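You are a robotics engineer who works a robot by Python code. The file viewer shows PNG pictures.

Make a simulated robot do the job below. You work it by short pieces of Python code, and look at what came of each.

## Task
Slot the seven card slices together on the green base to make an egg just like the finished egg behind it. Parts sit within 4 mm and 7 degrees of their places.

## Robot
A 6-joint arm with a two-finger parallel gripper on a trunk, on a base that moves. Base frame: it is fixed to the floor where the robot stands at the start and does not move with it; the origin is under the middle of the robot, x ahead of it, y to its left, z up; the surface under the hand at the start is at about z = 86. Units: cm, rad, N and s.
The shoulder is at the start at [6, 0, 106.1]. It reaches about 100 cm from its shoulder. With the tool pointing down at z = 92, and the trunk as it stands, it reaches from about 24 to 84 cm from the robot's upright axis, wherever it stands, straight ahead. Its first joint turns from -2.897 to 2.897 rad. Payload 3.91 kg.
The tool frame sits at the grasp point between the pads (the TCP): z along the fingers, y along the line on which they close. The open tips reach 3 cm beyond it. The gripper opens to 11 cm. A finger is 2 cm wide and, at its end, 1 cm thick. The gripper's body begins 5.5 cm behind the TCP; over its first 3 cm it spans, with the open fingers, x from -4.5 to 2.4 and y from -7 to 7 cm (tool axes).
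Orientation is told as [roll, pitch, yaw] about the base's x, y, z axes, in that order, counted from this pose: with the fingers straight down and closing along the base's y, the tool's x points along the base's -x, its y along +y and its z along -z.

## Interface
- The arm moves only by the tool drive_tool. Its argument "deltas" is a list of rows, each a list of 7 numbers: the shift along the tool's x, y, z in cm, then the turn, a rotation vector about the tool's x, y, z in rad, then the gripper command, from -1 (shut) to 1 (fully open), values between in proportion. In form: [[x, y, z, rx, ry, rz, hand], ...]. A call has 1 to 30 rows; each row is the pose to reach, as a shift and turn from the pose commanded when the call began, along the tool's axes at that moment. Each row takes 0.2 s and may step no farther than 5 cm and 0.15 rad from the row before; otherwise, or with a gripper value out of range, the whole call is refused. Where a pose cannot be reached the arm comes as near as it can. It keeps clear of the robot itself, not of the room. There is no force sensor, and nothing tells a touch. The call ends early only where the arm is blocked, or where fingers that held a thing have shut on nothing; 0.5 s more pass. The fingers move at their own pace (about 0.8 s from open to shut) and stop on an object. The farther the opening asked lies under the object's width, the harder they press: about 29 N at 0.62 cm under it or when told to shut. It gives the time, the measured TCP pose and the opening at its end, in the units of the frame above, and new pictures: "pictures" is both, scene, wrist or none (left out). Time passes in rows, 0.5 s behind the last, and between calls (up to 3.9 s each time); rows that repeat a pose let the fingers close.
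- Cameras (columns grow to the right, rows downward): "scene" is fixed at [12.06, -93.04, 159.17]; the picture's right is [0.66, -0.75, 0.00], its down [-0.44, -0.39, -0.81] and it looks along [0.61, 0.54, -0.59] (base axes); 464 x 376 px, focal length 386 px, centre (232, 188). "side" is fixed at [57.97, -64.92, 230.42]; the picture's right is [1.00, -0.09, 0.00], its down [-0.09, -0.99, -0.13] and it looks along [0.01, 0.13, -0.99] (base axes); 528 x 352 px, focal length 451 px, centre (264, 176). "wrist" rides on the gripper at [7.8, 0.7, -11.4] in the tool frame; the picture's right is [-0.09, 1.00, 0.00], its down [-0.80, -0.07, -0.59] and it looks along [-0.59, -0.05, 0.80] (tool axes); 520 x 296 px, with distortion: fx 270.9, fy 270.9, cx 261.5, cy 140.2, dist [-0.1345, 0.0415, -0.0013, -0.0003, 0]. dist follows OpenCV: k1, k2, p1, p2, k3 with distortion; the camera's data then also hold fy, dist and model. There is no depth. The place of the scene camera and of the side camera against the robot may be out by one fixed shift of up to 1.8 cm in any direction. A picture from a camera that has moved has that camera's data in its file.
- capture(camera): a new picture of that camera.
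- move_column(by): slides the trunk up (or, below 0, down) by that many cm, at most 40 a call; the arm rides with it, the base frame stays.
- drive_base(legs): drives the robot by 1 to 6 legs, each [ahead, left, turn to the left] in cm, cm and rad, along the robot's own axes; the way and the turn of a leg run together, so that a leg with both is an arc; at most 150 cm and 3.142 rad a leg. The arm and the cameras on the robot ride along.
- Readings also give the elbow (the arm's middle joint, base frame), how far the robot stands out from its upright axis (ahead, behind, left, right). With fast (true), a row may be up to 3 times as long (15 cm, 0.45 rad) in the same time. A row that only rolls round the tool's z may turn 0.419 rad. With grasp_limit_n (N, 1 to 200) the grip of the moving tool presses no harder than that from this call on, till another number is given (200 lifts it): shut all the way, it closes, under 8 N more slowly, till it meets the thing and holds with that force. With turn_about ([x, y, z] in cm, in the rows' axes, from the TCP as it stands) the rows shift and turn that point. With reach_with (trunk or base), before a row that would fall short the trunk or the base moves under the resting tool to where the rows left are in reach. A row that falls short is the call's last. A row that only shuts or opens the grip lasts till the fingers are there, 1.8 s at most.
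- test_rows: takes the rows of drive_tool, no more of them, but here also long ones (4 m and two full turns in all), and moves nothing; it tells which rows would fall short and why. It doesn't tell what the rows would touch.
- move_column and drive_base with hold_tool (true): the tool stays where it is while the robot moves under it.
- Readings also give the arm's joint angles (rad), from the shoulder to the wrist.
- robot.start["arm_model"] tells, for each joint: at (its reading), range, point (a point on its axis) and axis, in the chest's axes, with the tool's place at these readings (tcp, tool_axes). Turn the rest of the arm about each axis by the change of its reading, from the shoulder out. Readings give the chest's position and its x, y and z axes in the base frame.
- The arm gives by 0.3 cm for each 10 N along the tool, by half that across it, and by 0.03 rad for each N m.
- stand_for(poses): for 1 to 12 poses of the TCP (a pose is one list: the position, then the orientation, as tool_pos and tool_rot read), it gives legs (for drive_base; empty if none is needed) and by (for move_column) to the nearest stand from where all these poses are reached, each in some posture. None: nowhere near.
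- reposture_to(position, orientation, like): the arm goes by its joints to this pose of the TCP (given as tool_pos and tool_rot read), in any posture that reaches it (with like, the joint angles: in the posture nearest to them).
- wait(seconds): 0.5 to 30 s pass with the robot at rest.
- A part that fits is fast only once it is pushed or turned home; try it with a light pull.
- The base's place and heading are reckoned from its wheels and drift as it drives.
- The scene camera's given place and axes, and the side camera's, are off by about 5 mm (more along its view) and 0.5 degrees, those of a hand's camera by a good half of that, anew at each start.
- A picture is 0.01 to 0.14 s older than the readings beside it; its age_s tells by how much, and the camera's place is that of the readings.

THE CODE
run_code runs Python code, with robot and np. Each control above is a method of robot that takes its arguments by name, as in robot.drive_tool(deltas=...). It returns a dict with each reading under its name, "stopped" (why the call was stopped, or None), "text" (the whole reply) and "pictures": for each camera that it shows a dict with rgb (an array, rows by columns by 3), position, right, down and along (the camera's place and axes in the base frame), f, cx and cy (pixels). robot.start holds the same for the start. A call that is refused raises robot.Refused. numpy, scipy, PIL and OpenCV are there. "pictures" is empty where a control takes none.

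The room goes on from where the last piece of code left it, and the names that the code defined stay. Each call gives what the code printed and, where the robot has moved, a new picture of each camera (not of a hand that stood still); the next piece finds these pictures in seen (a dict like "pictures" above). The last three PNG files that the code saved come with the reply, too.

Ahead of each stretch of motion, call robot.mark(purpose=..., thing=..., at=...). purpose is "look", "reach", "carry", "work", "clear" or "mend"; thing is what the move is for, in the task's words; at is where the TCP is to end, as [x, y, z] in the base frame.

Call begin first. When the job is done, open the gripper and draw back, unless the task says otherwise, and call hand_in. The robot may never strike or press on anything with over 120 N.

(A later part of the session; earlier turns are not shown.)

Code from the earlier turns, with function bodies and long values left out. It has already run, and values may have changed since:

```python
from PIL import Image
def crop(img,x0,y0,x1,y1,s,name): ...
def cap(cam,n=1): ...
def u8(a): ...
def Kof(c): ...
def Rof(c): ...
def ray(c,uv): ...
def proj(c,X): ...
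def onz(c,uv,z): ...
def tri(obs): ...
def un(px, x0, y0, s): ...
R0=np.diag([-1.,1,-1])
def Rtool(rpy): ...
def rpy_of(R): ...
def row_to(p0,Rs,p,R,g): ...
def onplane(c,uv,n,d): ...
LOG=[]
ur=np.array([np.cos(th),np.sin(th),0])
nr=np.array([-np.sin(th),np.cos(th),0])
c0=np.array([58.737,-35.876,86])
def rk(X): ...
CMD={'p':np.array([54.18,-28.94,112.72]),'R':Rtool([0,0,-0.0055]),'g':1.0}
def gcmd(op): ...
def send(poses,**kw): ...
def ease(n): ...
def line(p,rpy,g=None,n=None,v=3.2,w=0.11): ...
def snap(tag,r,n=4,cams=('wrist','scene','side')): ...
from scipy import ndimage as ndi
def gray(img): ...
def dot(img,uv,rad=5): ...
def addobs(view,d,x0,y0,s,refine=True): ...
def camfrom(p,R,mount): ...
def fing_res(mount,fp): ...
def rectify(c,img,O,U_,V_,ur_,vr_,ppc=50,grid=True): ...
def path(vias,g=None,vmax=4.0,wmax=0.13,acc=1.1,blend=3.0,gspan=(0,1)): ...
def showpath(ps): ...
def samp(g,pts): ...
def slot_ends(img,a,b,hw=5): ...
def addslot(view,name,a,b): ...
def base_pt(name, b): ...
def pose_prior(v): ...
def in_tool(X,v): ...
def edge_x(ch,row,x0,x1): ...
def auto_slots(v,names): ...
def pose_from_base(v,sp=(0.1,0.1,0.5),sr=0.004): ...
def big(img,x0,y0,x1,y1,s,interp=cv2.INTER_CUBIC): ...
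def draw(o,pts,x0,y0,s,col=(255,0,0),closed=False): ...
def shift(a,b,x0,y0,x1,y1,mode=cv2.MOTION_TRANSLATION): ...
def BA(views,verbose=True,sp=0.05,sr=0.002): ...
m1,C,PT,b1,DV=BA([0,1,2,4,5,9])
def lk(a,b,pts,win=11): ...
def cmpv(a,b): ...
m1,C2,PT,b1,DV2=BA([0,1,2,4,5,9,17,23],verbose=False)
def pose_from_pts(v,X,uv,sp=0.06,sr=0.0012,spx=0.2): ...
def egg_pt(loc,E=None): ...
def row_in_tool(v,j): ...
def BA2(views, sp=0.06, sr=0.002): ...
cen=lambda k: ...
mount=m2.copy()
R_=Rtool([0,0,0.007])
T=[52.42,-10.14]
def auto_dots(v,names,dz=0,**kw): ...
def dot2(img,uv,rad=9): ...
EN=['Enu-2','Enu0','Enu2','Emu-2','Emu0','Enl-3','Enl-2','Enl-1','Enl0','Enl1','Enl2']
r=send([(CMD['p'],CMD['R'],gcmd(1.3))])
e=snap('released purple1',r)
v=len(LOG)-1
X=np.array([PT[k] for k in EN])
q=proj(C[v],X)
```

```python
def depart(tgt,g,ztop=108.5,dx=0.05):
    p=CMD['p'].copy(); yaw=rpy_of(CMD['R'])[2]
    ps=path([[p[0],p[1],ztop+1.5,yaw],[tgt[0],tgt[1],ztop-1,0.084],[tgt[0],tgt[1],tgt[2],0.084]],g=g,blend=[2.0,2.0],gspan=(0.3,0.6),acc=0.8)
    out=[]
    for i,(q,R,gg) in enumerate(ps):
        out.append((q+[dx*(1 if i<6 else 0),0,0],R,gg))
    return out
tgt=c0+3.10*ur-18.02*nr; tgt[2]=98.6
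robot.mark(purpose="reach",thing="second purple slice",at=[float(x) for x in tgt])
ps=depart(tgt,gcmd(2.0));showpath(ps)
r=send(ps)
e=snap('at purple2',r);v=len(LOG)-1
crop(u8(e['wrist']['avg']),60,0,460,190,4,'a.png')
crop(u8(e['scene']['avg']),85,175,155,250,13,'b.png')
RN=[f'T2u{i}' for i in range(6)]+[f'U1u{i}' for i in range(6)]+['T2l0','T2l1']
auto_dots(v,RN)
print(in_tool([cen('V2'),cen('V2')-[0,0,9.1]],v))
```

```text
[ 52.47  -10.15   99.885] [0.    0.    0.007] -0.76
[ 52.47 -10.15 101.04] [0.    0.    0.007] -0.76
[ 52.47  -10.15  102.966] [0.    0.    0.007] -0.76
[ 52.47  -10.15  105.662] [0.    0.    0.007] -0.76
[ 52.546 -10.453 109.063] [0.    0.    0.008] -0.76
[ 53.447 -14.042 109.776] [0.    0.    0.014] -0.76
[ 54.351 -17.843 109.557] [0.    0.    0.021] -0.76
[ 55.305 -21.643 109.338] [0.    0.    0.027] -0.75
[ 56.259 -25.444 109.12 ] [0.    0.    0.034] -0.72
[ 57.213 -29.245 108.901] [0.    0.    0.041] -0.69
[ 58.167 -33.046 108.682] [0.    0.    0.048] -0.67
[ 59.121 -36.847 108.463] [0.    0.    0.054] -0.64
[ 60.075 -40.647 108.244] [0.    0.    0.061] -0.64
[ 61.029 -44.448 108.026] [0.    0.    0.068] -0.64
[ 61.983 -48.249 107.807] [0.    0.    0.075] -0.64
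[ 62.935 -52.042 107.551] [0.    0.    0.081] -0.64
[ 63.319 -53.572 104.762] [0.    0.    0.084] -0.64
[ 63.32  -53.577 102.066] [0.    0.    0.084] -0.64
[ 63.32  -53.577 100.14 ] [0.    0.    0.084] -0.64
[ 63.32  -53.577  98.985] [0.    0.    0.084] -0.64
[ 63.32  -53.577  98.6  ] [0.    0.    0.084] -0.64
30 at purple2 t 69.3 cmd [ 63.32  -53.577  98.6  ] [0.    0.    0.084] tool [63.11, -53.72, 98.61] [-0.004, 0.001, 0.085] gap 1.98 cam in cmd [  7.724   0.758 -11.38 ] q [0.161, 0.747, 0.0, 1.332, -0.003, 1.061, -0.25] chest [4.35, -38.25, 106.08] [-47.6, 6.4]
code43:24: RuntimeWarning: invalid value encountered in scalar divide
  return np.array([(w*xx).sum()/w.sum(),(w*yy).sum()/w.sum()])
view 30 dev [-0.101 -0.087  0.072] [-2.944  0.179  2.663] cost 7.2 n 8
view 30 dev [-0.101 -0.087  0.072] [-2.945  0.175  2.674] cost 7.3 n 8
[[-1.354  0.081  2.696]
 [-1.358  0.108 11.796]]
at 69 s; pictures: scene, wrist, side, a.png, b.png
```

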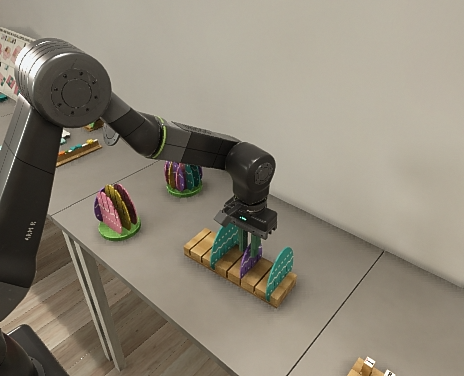

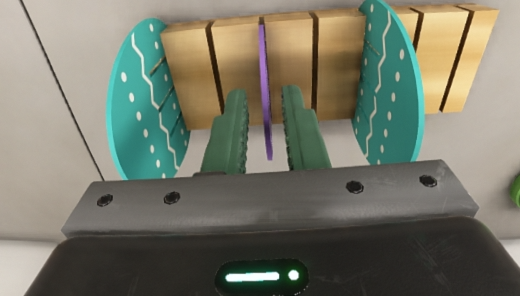

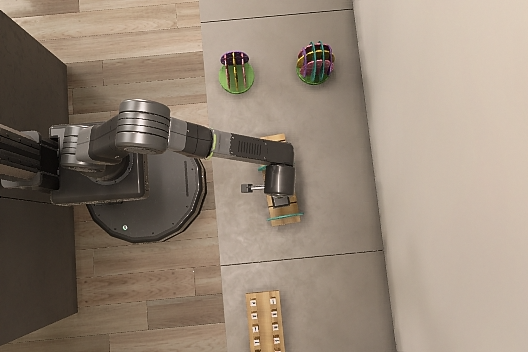

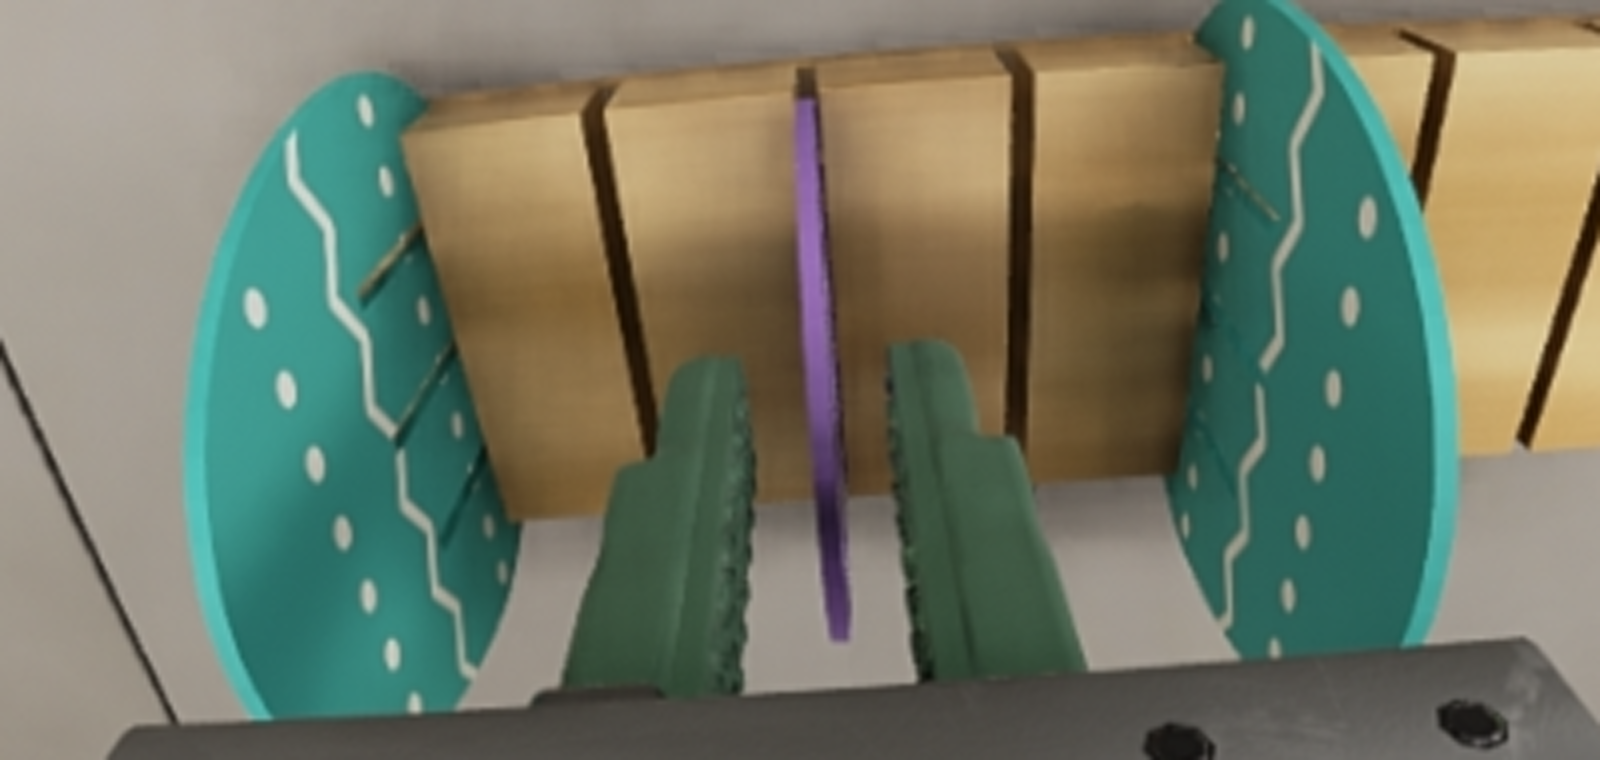

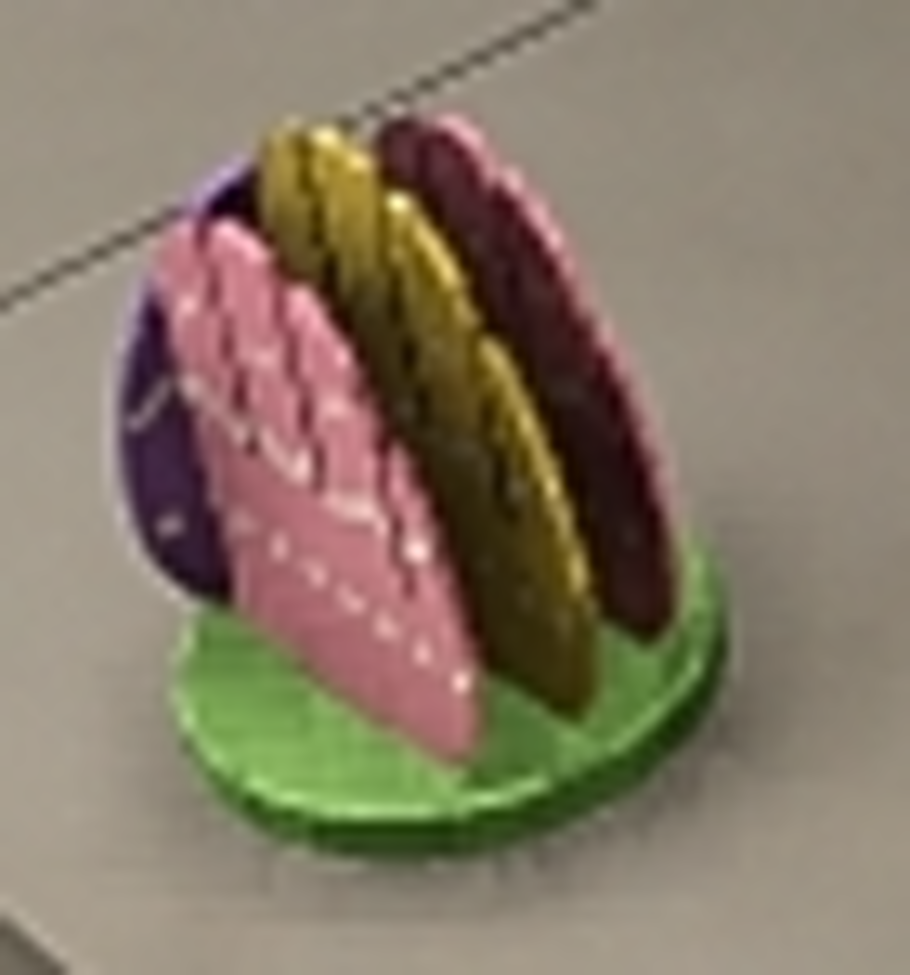

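```python
p=CMD['p']+0.06*ur+0.07*nr
r=send([(p,CMD['R'],gcmd(1.6)),(p,CMD['R'],-1.0)])
e=snap('closed purple2',r,cams=('wrist',));v=len(LOG)-1
assert 0.1<r['finger_gap']<0.4
auto_dots(v,RN)
print(in_tool([cen('V2'),cen('V2')-[0,0,9.1]],v))
T=[52.48,-17.93]
robot.mark(purpose="carry",thing="second purple slice",at=T+[99.45])
ps=path([[p[0],p[1],116,0.084],T+[115.5,0.005],T+[110.9,0.005]],blend=[3,2.5])
r=send(ps)
e=snap('hover purple2',r); v=len(LOG)-1
crop(u8(e['wrist']['avg']),200,0,380,150,6,'a.png')
crop(u8(e['scene']['avg']),70,125,160,250,9,'b.png')
Image.fromarray(np.hstack([big(LOG[k]['wrist']['avg'],240,0,290,170,6) for k in (25,v-2,v-1,v)])).save('c.png')
EN2=['Enu-2','Enu0','Enu2','Emu-2','Emu0','Emu2','Efu0','Efu2','Enl-2','Enl-1','Enl0','Enl1','Enl2']
auto_dots(v,EN2);row_in_tool(v,-3.9)
```

```text
31 closed purple2 t 70.1 cmd [ 63.374 -53.502  98.6  ] [0.    0.    0.084] tool [63.21, -53.7, 98.52] [-0.003, 0.001, 0.085] gap 0.18 cam in cmd [  7.723   0.572 -11.47 ] q [0.159, 0.747, 0.0, 1.328, -0.002, 1.065, -0.25] chest [4.35, -38.26, 106.08] [-47.6, 6.4]
view 31 dev [-0.039 -0.019 -0.022] [-1.555  1.259  1.749] cost 66.0 n 10
view 31 dev [-0.079 -0.059  0.043] [-0.896  0.287  1.46 ] cost 3.1 n 6
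[[-1.269 -0.019  2.668]
 [-1.272 -0.011 11.768]]
32 hover purple2 t 74.7 cmd [ 52.48 -17.93 110.9 ] [0.    0.    0.005] tool [52.38, -17.94, 111.1] [0.002, 0.001, 0.007] gap 0.18 cam in cmd [  7.807   0.619 -11.34 ] q [-0.59, 0.431, 0.0, 1.45, 0.002, 1.26, 0.576] chest [4.34, -38.04, 106.03] [-47.6, 6.4]
view 32 dev [-0.038  0.05   0.03 ] [2.026 1.085 1.252] cost 30.2 n 11
view 32 dev [-0.032  0.052  0.005] [2.366 0.719 1.236] cost 9.3 n 10
h 10 [ 1.25  -0.096 13.386 -1.35  -0.101 13.384 -3.95  -0.107 13.382]
h 0 [ 1.243 -0.119 23.386 -1.357 -0.125 23.384 -3.957 -0.131 23.382]
at 75 s; pictures: scene, wrist, side, a.png, b.png, c.png
```

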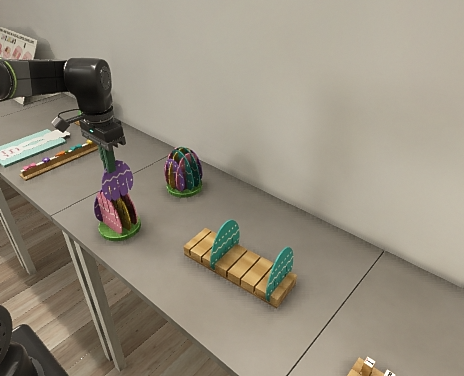

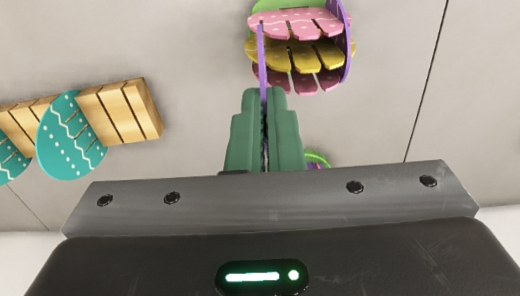

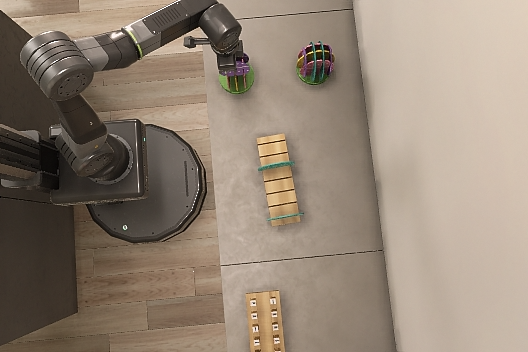

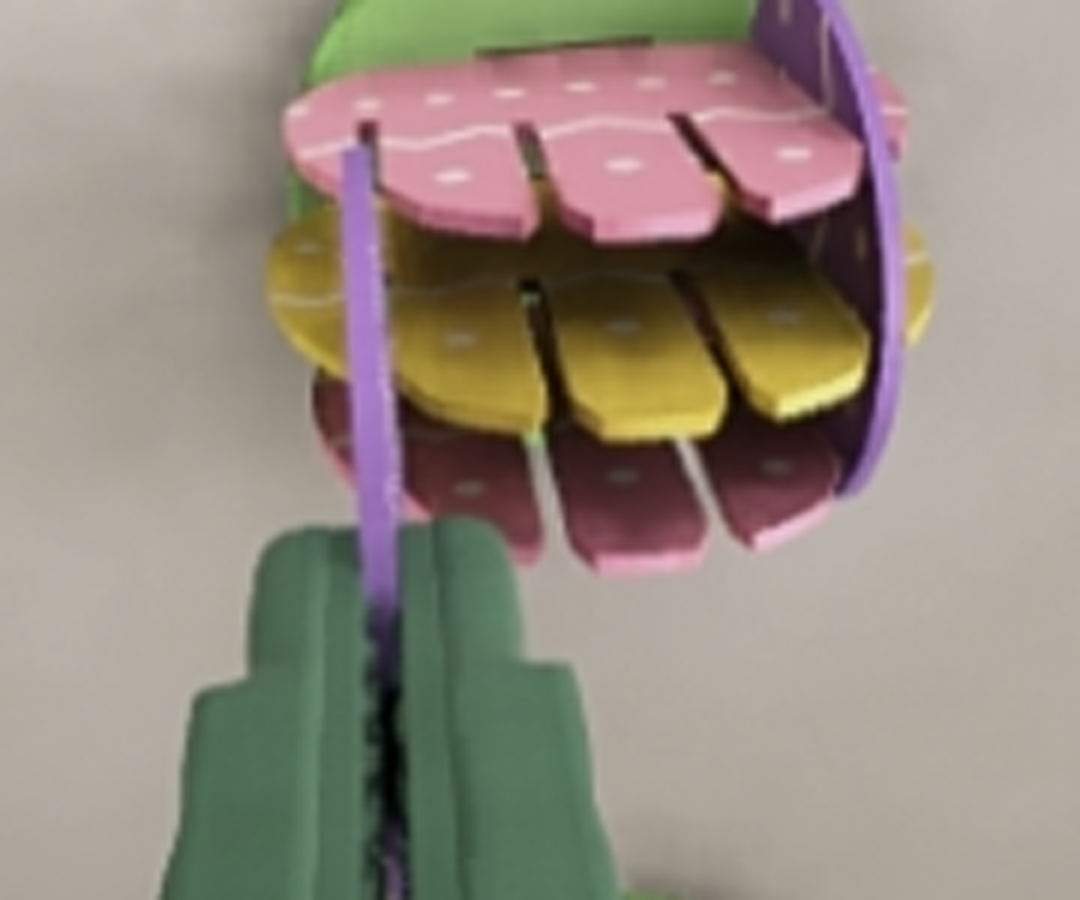

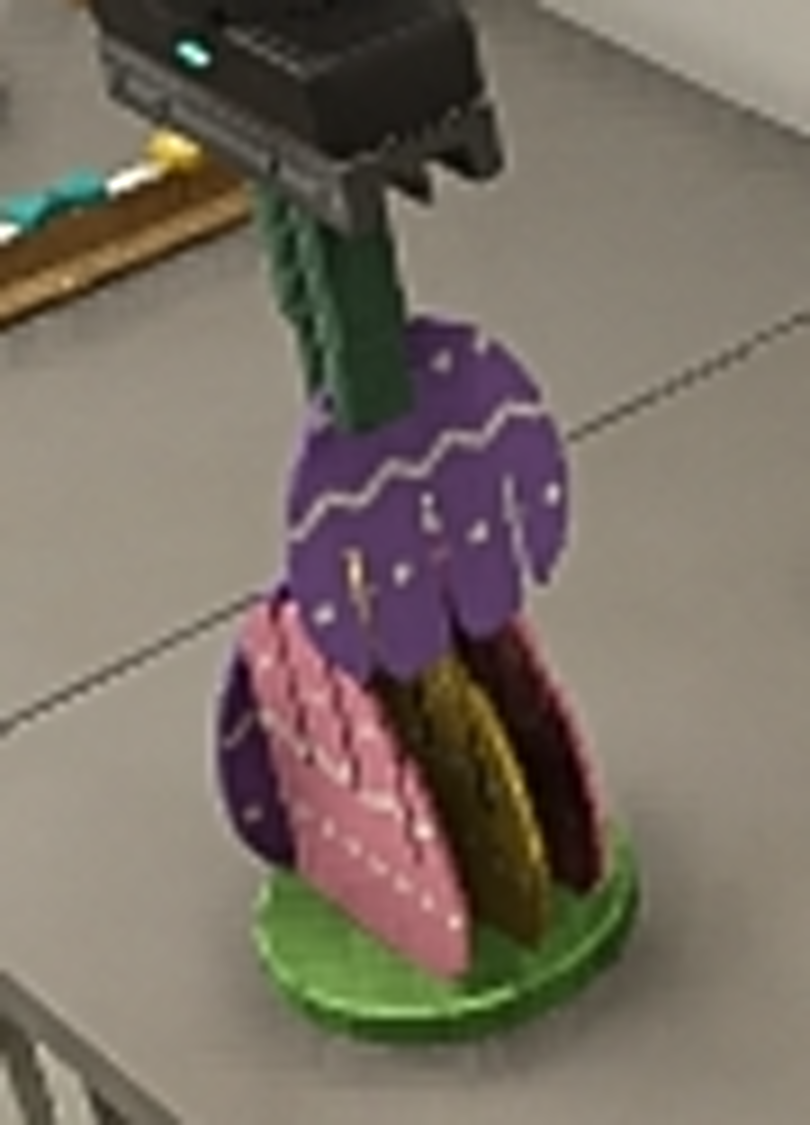

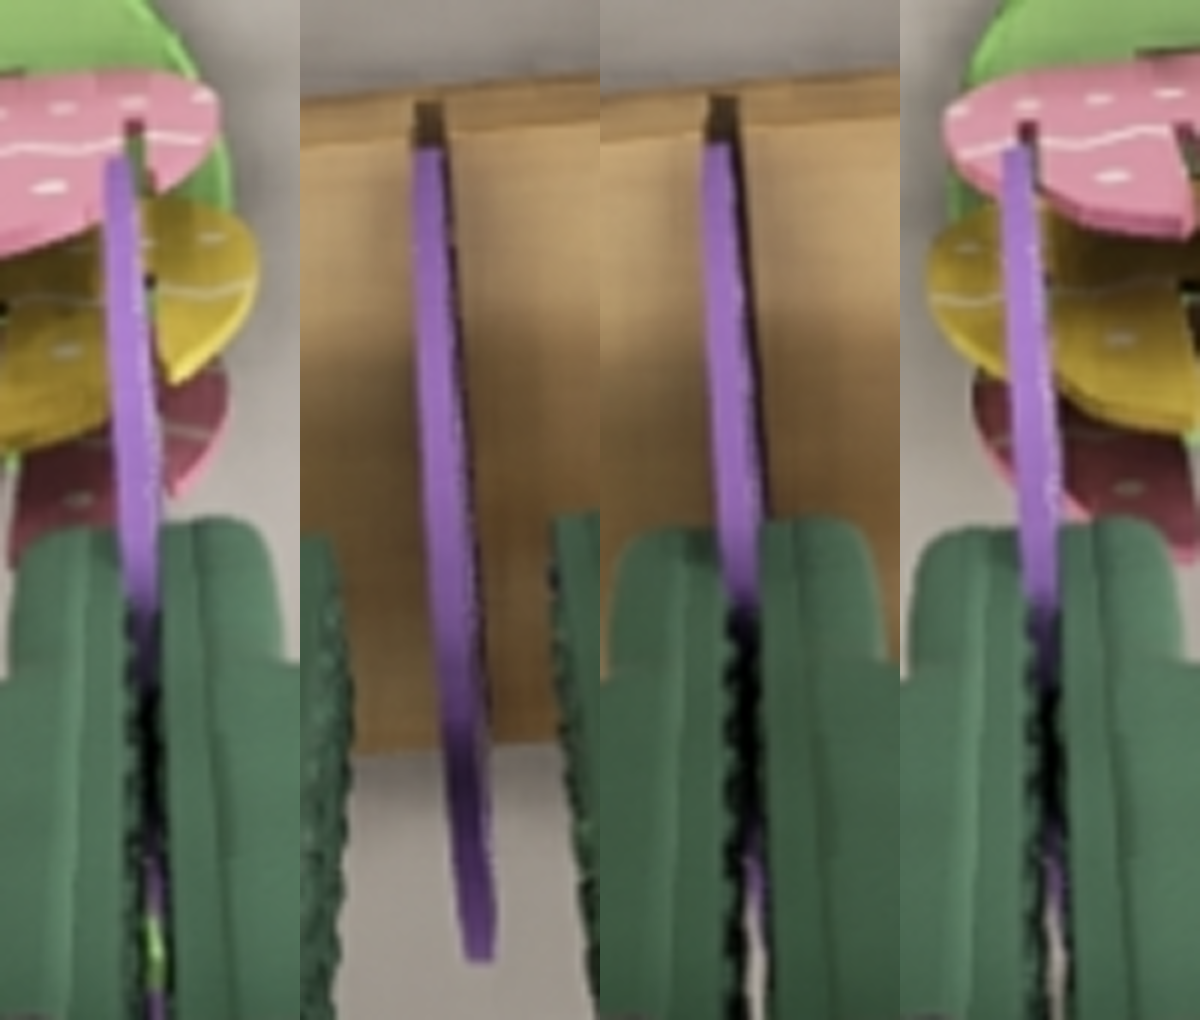

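```python
T=[52.53,-18.04];R_=Rtool([0,0,0.004])
robot.mark(purpose="work",thing="second purple slice into the uprights' slots",at=T+[99.45])
r=send([(np.array(T+[z]),R_,-1.0) for z in (110.7,110.1,109.4,108.6,107.7,106.7,105.6,104.5,103.5,102.6,101.7,100.9,100.2,99.65,99.25,99.05)])
e=snap('in purple2',r); v=len(LOG)-1
crop(u8(e['wrist']['avg']),200,0,420,180,5,'a.png')
crop(u8(e['scene']['avg']),70,140,160,250,9,'b.png')
EN3=['Enu-2','Enu0','Enu2','Emu2','Emu0','Enl-2','Enl-1','Enl0','Enl1','Enl2']
auto_dots(v,EN3,dz=r['tool_pos'][2]-CMD['p'][2]-0.05,sp=(0.08,0.08,0.6));row_in_tool(v,-3.9)
```

```text
33 in purple2 t 78.2 cmd [ 52.53 -18.04  99.05] [0.    0.    0.004] tool [52.51, -18.17, 99.46] [0.003, 0.0, 0.007] gap 0.18 cam in cmd [  7.788   0.571 -11.71 ] q [-0.585, 0.585, 0.0, 1.597, 0.005, 0.958, 0.569] chest [4.29, -38.04, 106.05] [-47.6, 6.4]
view 33 dev [-0.022  0.114  0.222] [-0.578 -0.501  2.702] cost 45.5 n 10
view 33 dev [-0.011  0.068  0.196] [ 3.553 -0.105  3.029] cost 8.2 n 7
h 10 [ 1.329  0.025  1.727 -1.271  0.017  1.727 -3.871  0.01   1.727]
h 0 [ 1.33  -0.01  11.727 -1.27  -0.018 11.727 -3.869 -0.026 11.727]
at 78 s; pictures: scene, wrist, side, a.png, b.png
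```

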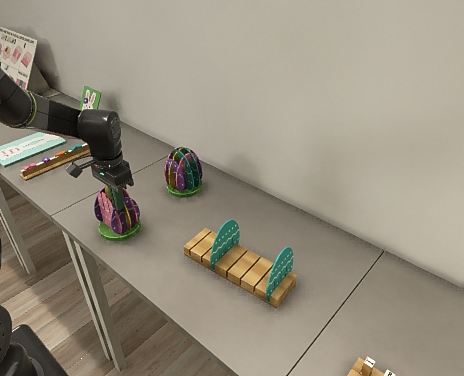

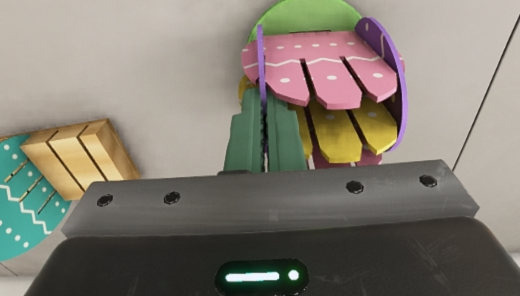

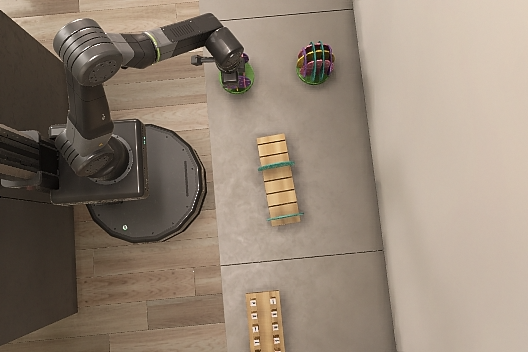

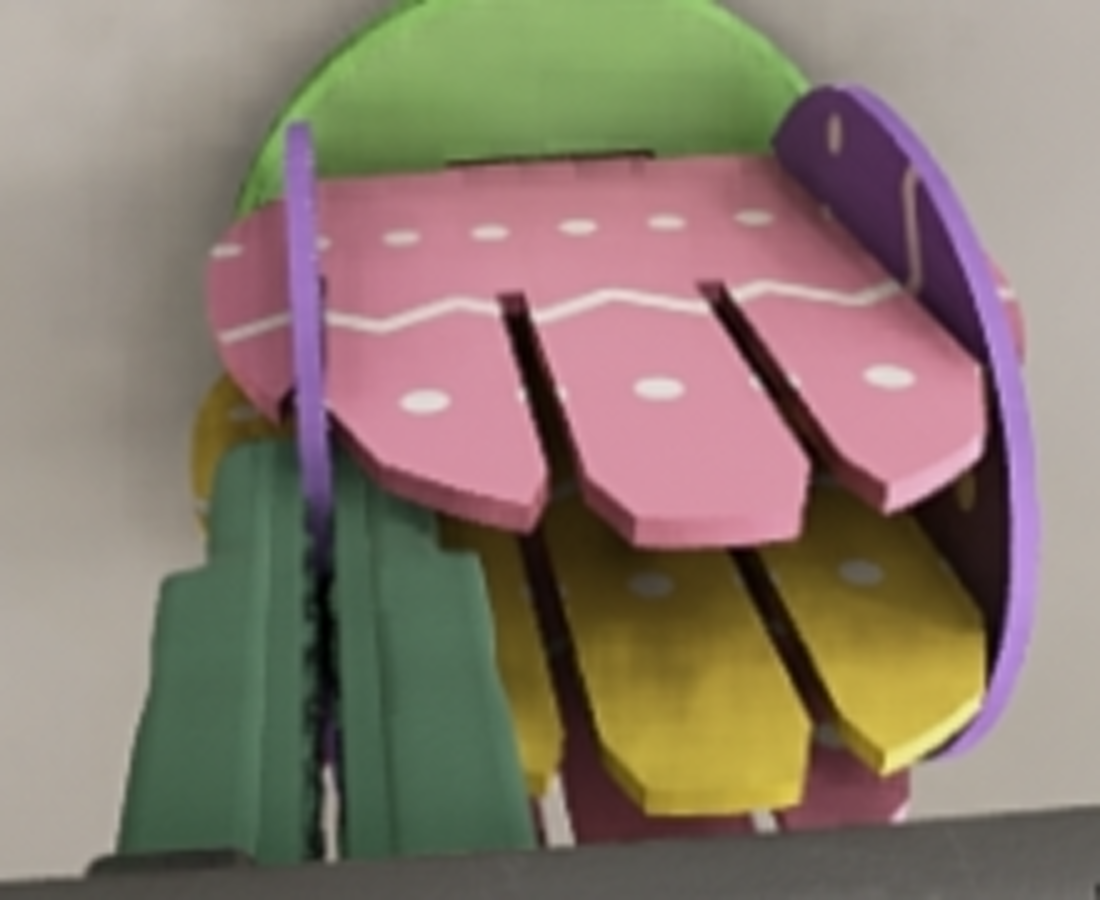

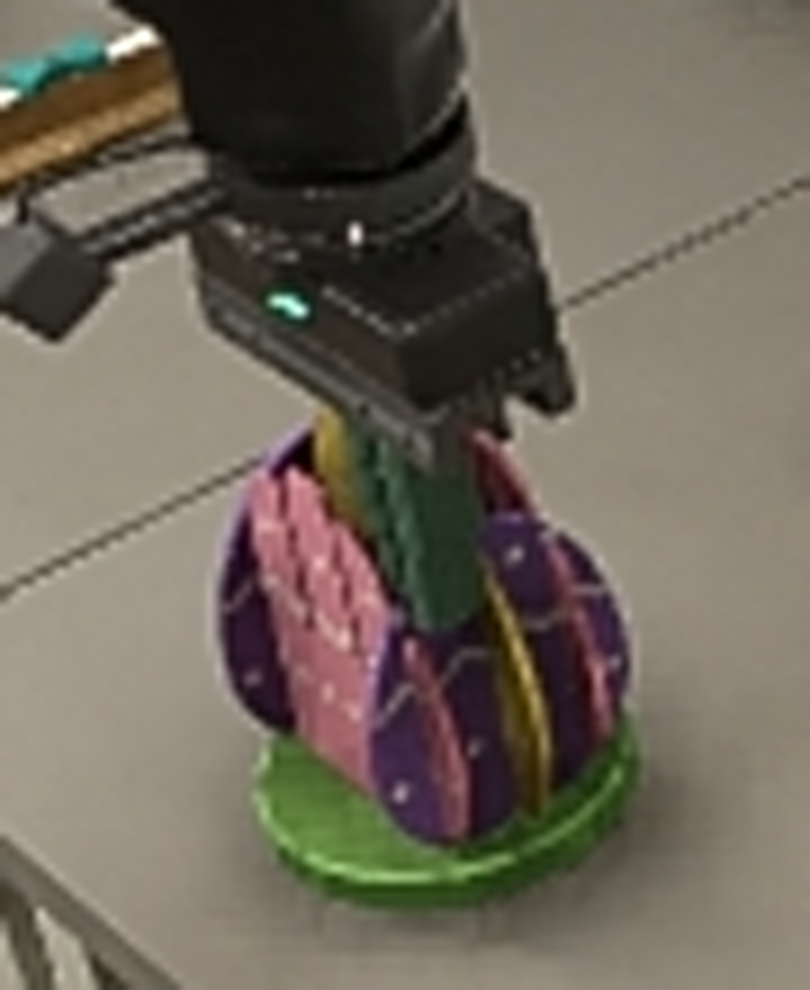

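```python
robot.mark(purpose="work",thing="second purple slice, light pull",at=[52.53,-18.04,99.47])
r=send(line([52.53,-18.04,99.47],[0,0,0.004],n=3))
e=snap('pull purple2',r); v=len(LOG)-1
d=lk(LOG[v-1]['wrist']['avg'],e['wrist']['avg'],un([[424,402],[658,388],[890,377],[650,583],[862,572],[578,227]],200,0,5),15);print(d.T)
assert np.abs(d).max()<2.5
robot.mark(purpose="clear",thing="second purple slice",at=[52.53,-18.04,108.0])
r=send([(CMD['p'],CMD['R'],gcmd(1.3))])
e=snap('released purple2',r); v=len(LOG)-1
EN4=['Enu-2','Enu0','Enu2','Emu2','Enl-2','Enl-1','Enl0','Enl1','Enl2']
auto_dots(v,EN4,sp=(0.1,0.1,0.1));row_in_tool(v,-3.9)
crop(u8(e['wrist']['avg']),200,0,420,180,5,'c.png')
xm=in_tool([egg_pt([0,-3.9,10])],v)[0,0]
assert abs(xm+1.3)<0.15
tgt=c0+3.12*ur-10.0*nr; tgt[2]=100.5
robot.mark(purpose="reach",thing="first teal slice",at=[float(x) for x in tgt])
r=send(depart(tgt,gcmd(2.2),dx=float(-(xm+1.3))))
e=snap('at teal1',r);v=len(LOG)-1
crop(u8(e['wrist']['avg']),0,0,400,190,4,'a.png')
crop(u8(e['scene']['avg']),85,175,155,250,13,'b.png')
RN=[f'T2u{i}' for i in range(6)]+['T2l0','T2l1']
auto_dots(v,RN)
print(in_tool([cen('T1'),cen('T1')-[0,0,9.1]+0.25*nr],v))
```

```text
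34 pull purple2 t 79.0 cmd [ 52.53 -18.04  99.47] [0.    0.    0.004] tool [52.51, -18.14, 99.47] [0.002, 0.001, 0.007] gap 0.18 cam in cmd [  7.728   0.511 -11.33 ] q [-0.586, 0.583, 0.0, 1.597, 0.003, 0.96, 0.572] chest [4.36, -38.03, 106.02] [-47.6, 6.4]
[[-0.136 -0.053  0.059 -0.418 -0.016 -0.108]
 [-0.099 -0.178 -0.374 -0.302 -0.543 -0.258]]
35 released purple2 t 80.0 cmd [ 52.53 -18.04  99.47] [0.    0.    0.004] tool [52.5, -18.14, 99.51] [0.002, 0.003, 0.007] gap 1.29 cam in cmd [  7.698   0.591 -11.47 ] q [-0.586, 0.583, 0.0, 1.595, 0.003, 0.963, 0.572] chest [4.36, -38.03, 106.03] [-47.6, 6.4]
view 35 dev [-0.004  0.01  -0.073] [1.555 2.288 2.966] cost 6.4 n 9
view 35 dev [-0.004  0.01  -0.073] [1.555 2.288 2.966] cost 6.4 n 9
h 10 [ 1.332  0.086  1.88  -1.268  0.078  1.874 -3.868  0.071  1.868]
h 0 [ 1.309  0.07  11.88  -1.291  0.063 11.874 -3.891  0.055 11.868]
36 at teal1 t 84.4 cmd [ 62.675 -45.583 100.5  ] [0.    0.    0.084] tool [62.53, -45.74, 100.54] [-0.004, 0.005, 0.085] gap 2.18 cam in cmd [  7.674   0.699 -11.49 ] q [0.012, 0.679, 0.0, 1.391, -0.003, 1.072, -0.101] chest [4.36, -38.13, 106.12] [-47.6, 6.4]
view 36 dev [-0.086 -0.098  0.05 ] [-2.709  2.646  0.652] cost 4.9 n 2
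view 36 dev [-0.086 -0.098  0.05 ] [-2.709  2.646  0.652] cost 4.9 n 2
[[-1.316 -0.188  4.564]
 [-1.342  0.085 13.663]]
at 84 s; pictures: scene, wrist, side, c.png, a.png, b.png
```

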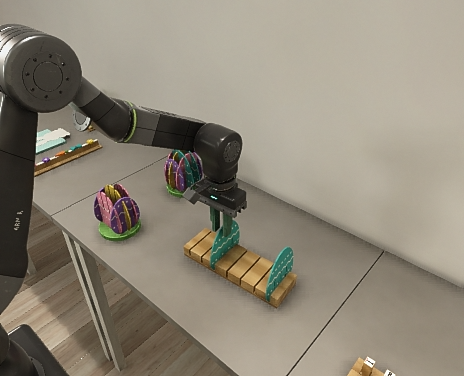

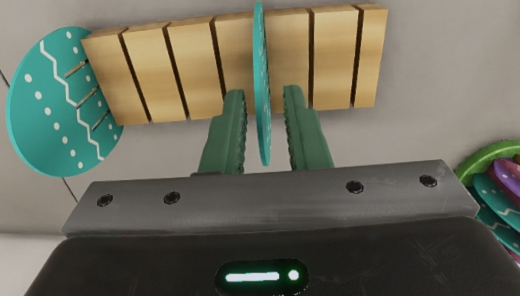

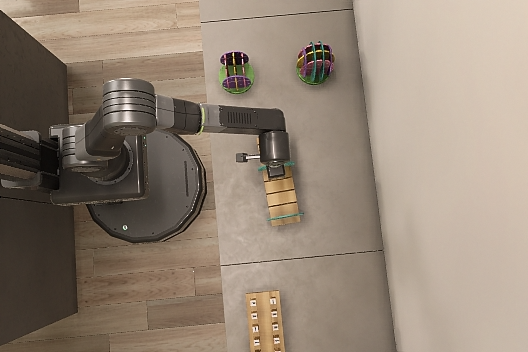

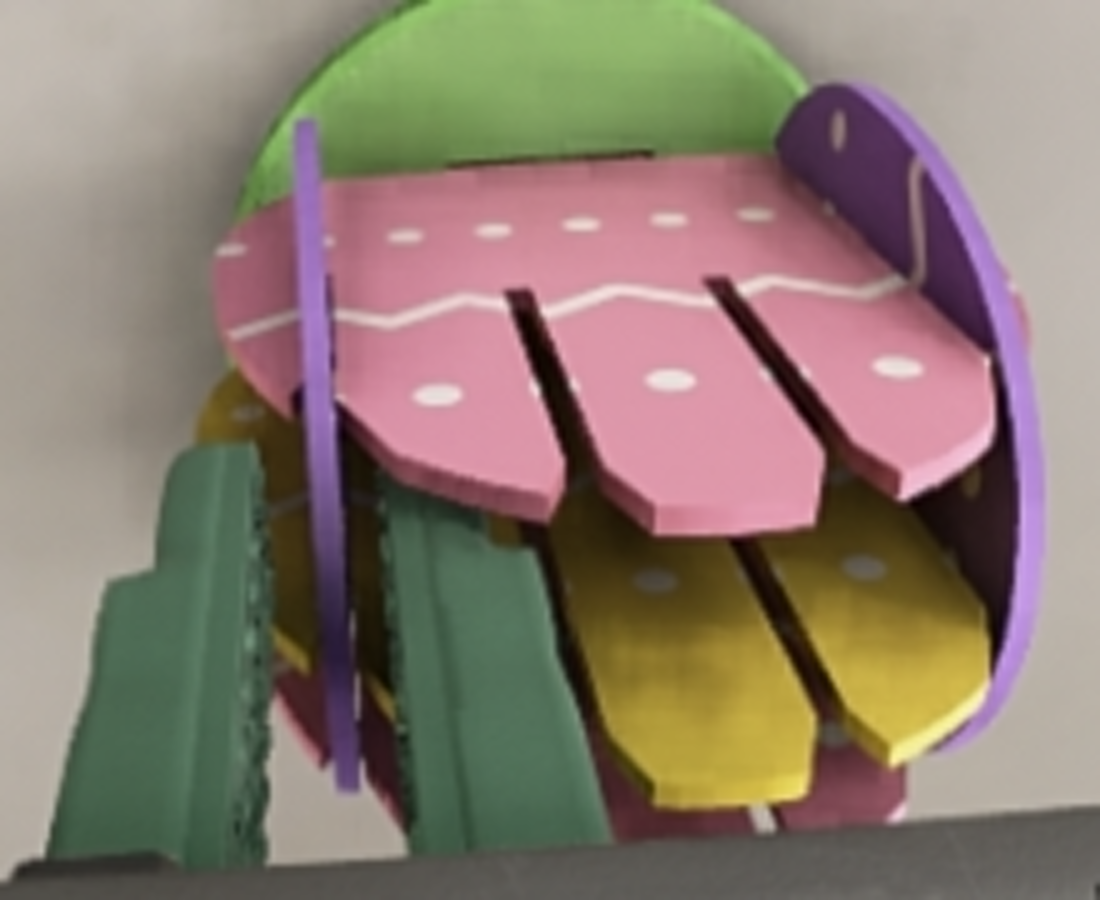

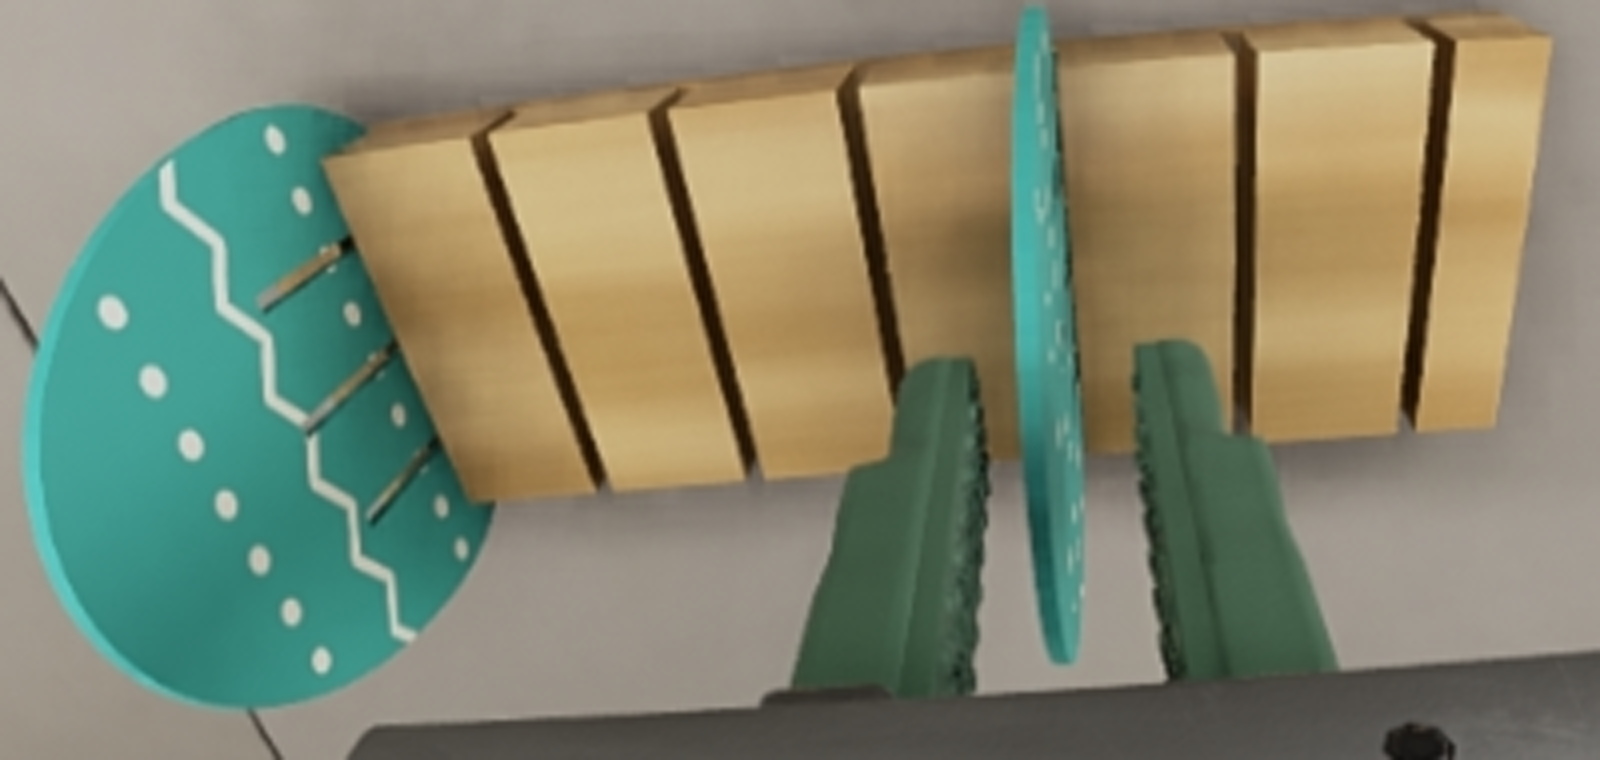

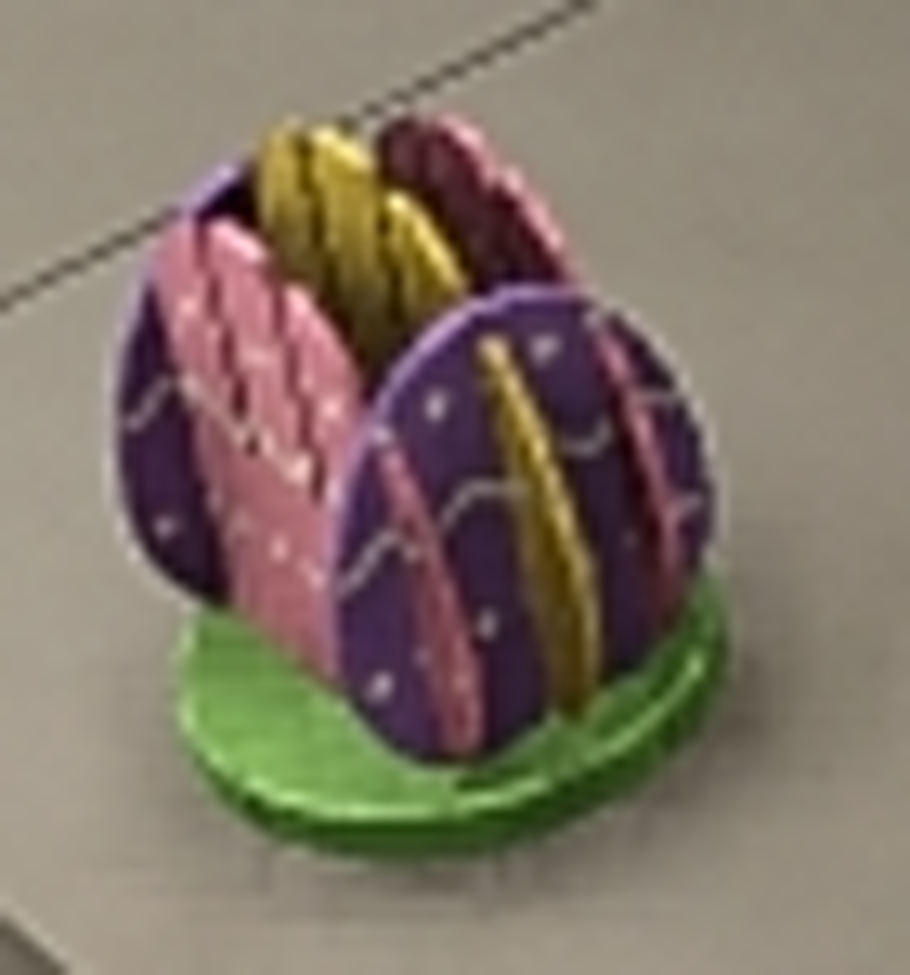

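```python
def manual_pose(v,d,x0,y0,s,**kw):
    X=np.array([PT[k] for k in d]);uv=np.array([dot2(LOG[v]['wrist']['avg'],un(d[k],x0,y0,s)) for k in d])
    pose_from_pts(v,X,uv,**kw);print((proj(C[v],X)-uv).T)
D36={'T2l0':[276,139],'T2l1':[302,199],'T2u0':[113,312],'T2u1':[153,381],'T2u2':[191,445],'T2u3':[226,505],'T2u4':[260,560],'T2u5':[291,611],'T2u6':[321,660]}
manual_pose(36,D36,0,0,4)
print(in_tool([cen('T1'),cen('T1')-[0,0,9.1]+0.25*nr],36))
```

```text
view 36 dev [-0.08  -0.253  0.08 ] [-1.011  1.639 -0.638] cost 35.3 n 9
[[ 1.399  1.486 -0.188 -0.09  -0.107 -0.097 -0.098 -0.142 -0.117]
 [-0.165  0.093  0.149  0.097  0.077  0.06  -0.082 -0.065 -0.238]]
[[-1.319 -0.039  4.595]
 [-1.334  0.219 13.695]]
at 84 s; pictures: none, as the robot has not moved
```

```python
p=CMD['p']+0.02*ur+0.06*nr
r=send([(p,CMD['R'],gcmd(1.7)),(p,CMD['R'],-1.0)])
e=snap('closed teal1',r,cams=('wrist',));v=len(LOG)-1
assert 0.1<r['finger_gap']<0.4
T=[52.50,-12.78]
robot.mark(purpose="carry",thing="first teal slice",at=T+[101.3])
ps=path([[p[0],p[1],118.5,0.084],T+[118.5,0.004],T+[115.3,0.004]],blend=[3,2.5])
print(len(ps),robot.test_rows(deltas=[[float(x) for x in row_to(CMD['p'],CMD['R'],*q)] for q in ps])['text'])
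r=send(ps)
e=snap('hover teal1',r); v=len(LOG)-1
crop(u8(e['wrist']['avg']),170,0,350,150,6,'a.png')
crop(u8(e['scene']['avg']),70,125,160,250,9,'b.png')
Image.fromarray(np.hstack([big(LOG[k]['wrist']['avg'],240,0,290,170,6) for k in (v-2,v-1,v)])).save('c.png')
EN5=['Enu-2','Enu0','Enu2','Emu-2','Emu0','Emu2','Efu0','Efu-2','Enl-2','Enl-1','Enl0']
auto_dots(v,EN5);row_in_tool(v,1.3)
```

```text
37 closed teal1 t 85.6 cmd [ 62.69  -45.521 100.5  ] [0.    0.    0.084] tool [62.55, -45.56, 100.49] [-0.001, 0.001, 0.084] gap 0.2 cam in cmd [  7.888   0.595 -11.38 ] q [0.012, 0.677, 0.0, 1.393, 0.0, 1.072, -0.103] chest [4.36, -38.13, 106.12] [-47.6, 6.4]
17 every row is in reach
38 hover teal1 t 90.2 cmd [ 52.5  -12.78 115.3 ] [0.    0.    0.004] tool [52.49, -12.74, 115.4] [0.001, 0.005, 0.006] gap 0.19 cam in cmd [  7.568   0.58  -11.5  ] q [-0.675, 0.449, 0.0, 1.292, 0.003, 1.407, 0.661] chest [4.38, -38.03, 106.04] [-47.6, 6.4]
view 38 dev [ 0.064 -0.002  0.025] [1.822 3.991 3.443] cost 10.8 n 6
view 38 dev [ 0.064 -0.002  0.025] [1.822 3.991 3.443] cost 10.8 n 6
h 10 [ 1.324  0.009 17.811 -1.276  0.001 17.801 -3.876 -0.008 17.79 ]
h 0 [ 1.284 -0.009 27.811 -1.316 -0.018 27.8   -3.916 -0.026 27.79 ]
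at 90 s; pictures: scene, wrist, side, a.png, b.png, c.png
```

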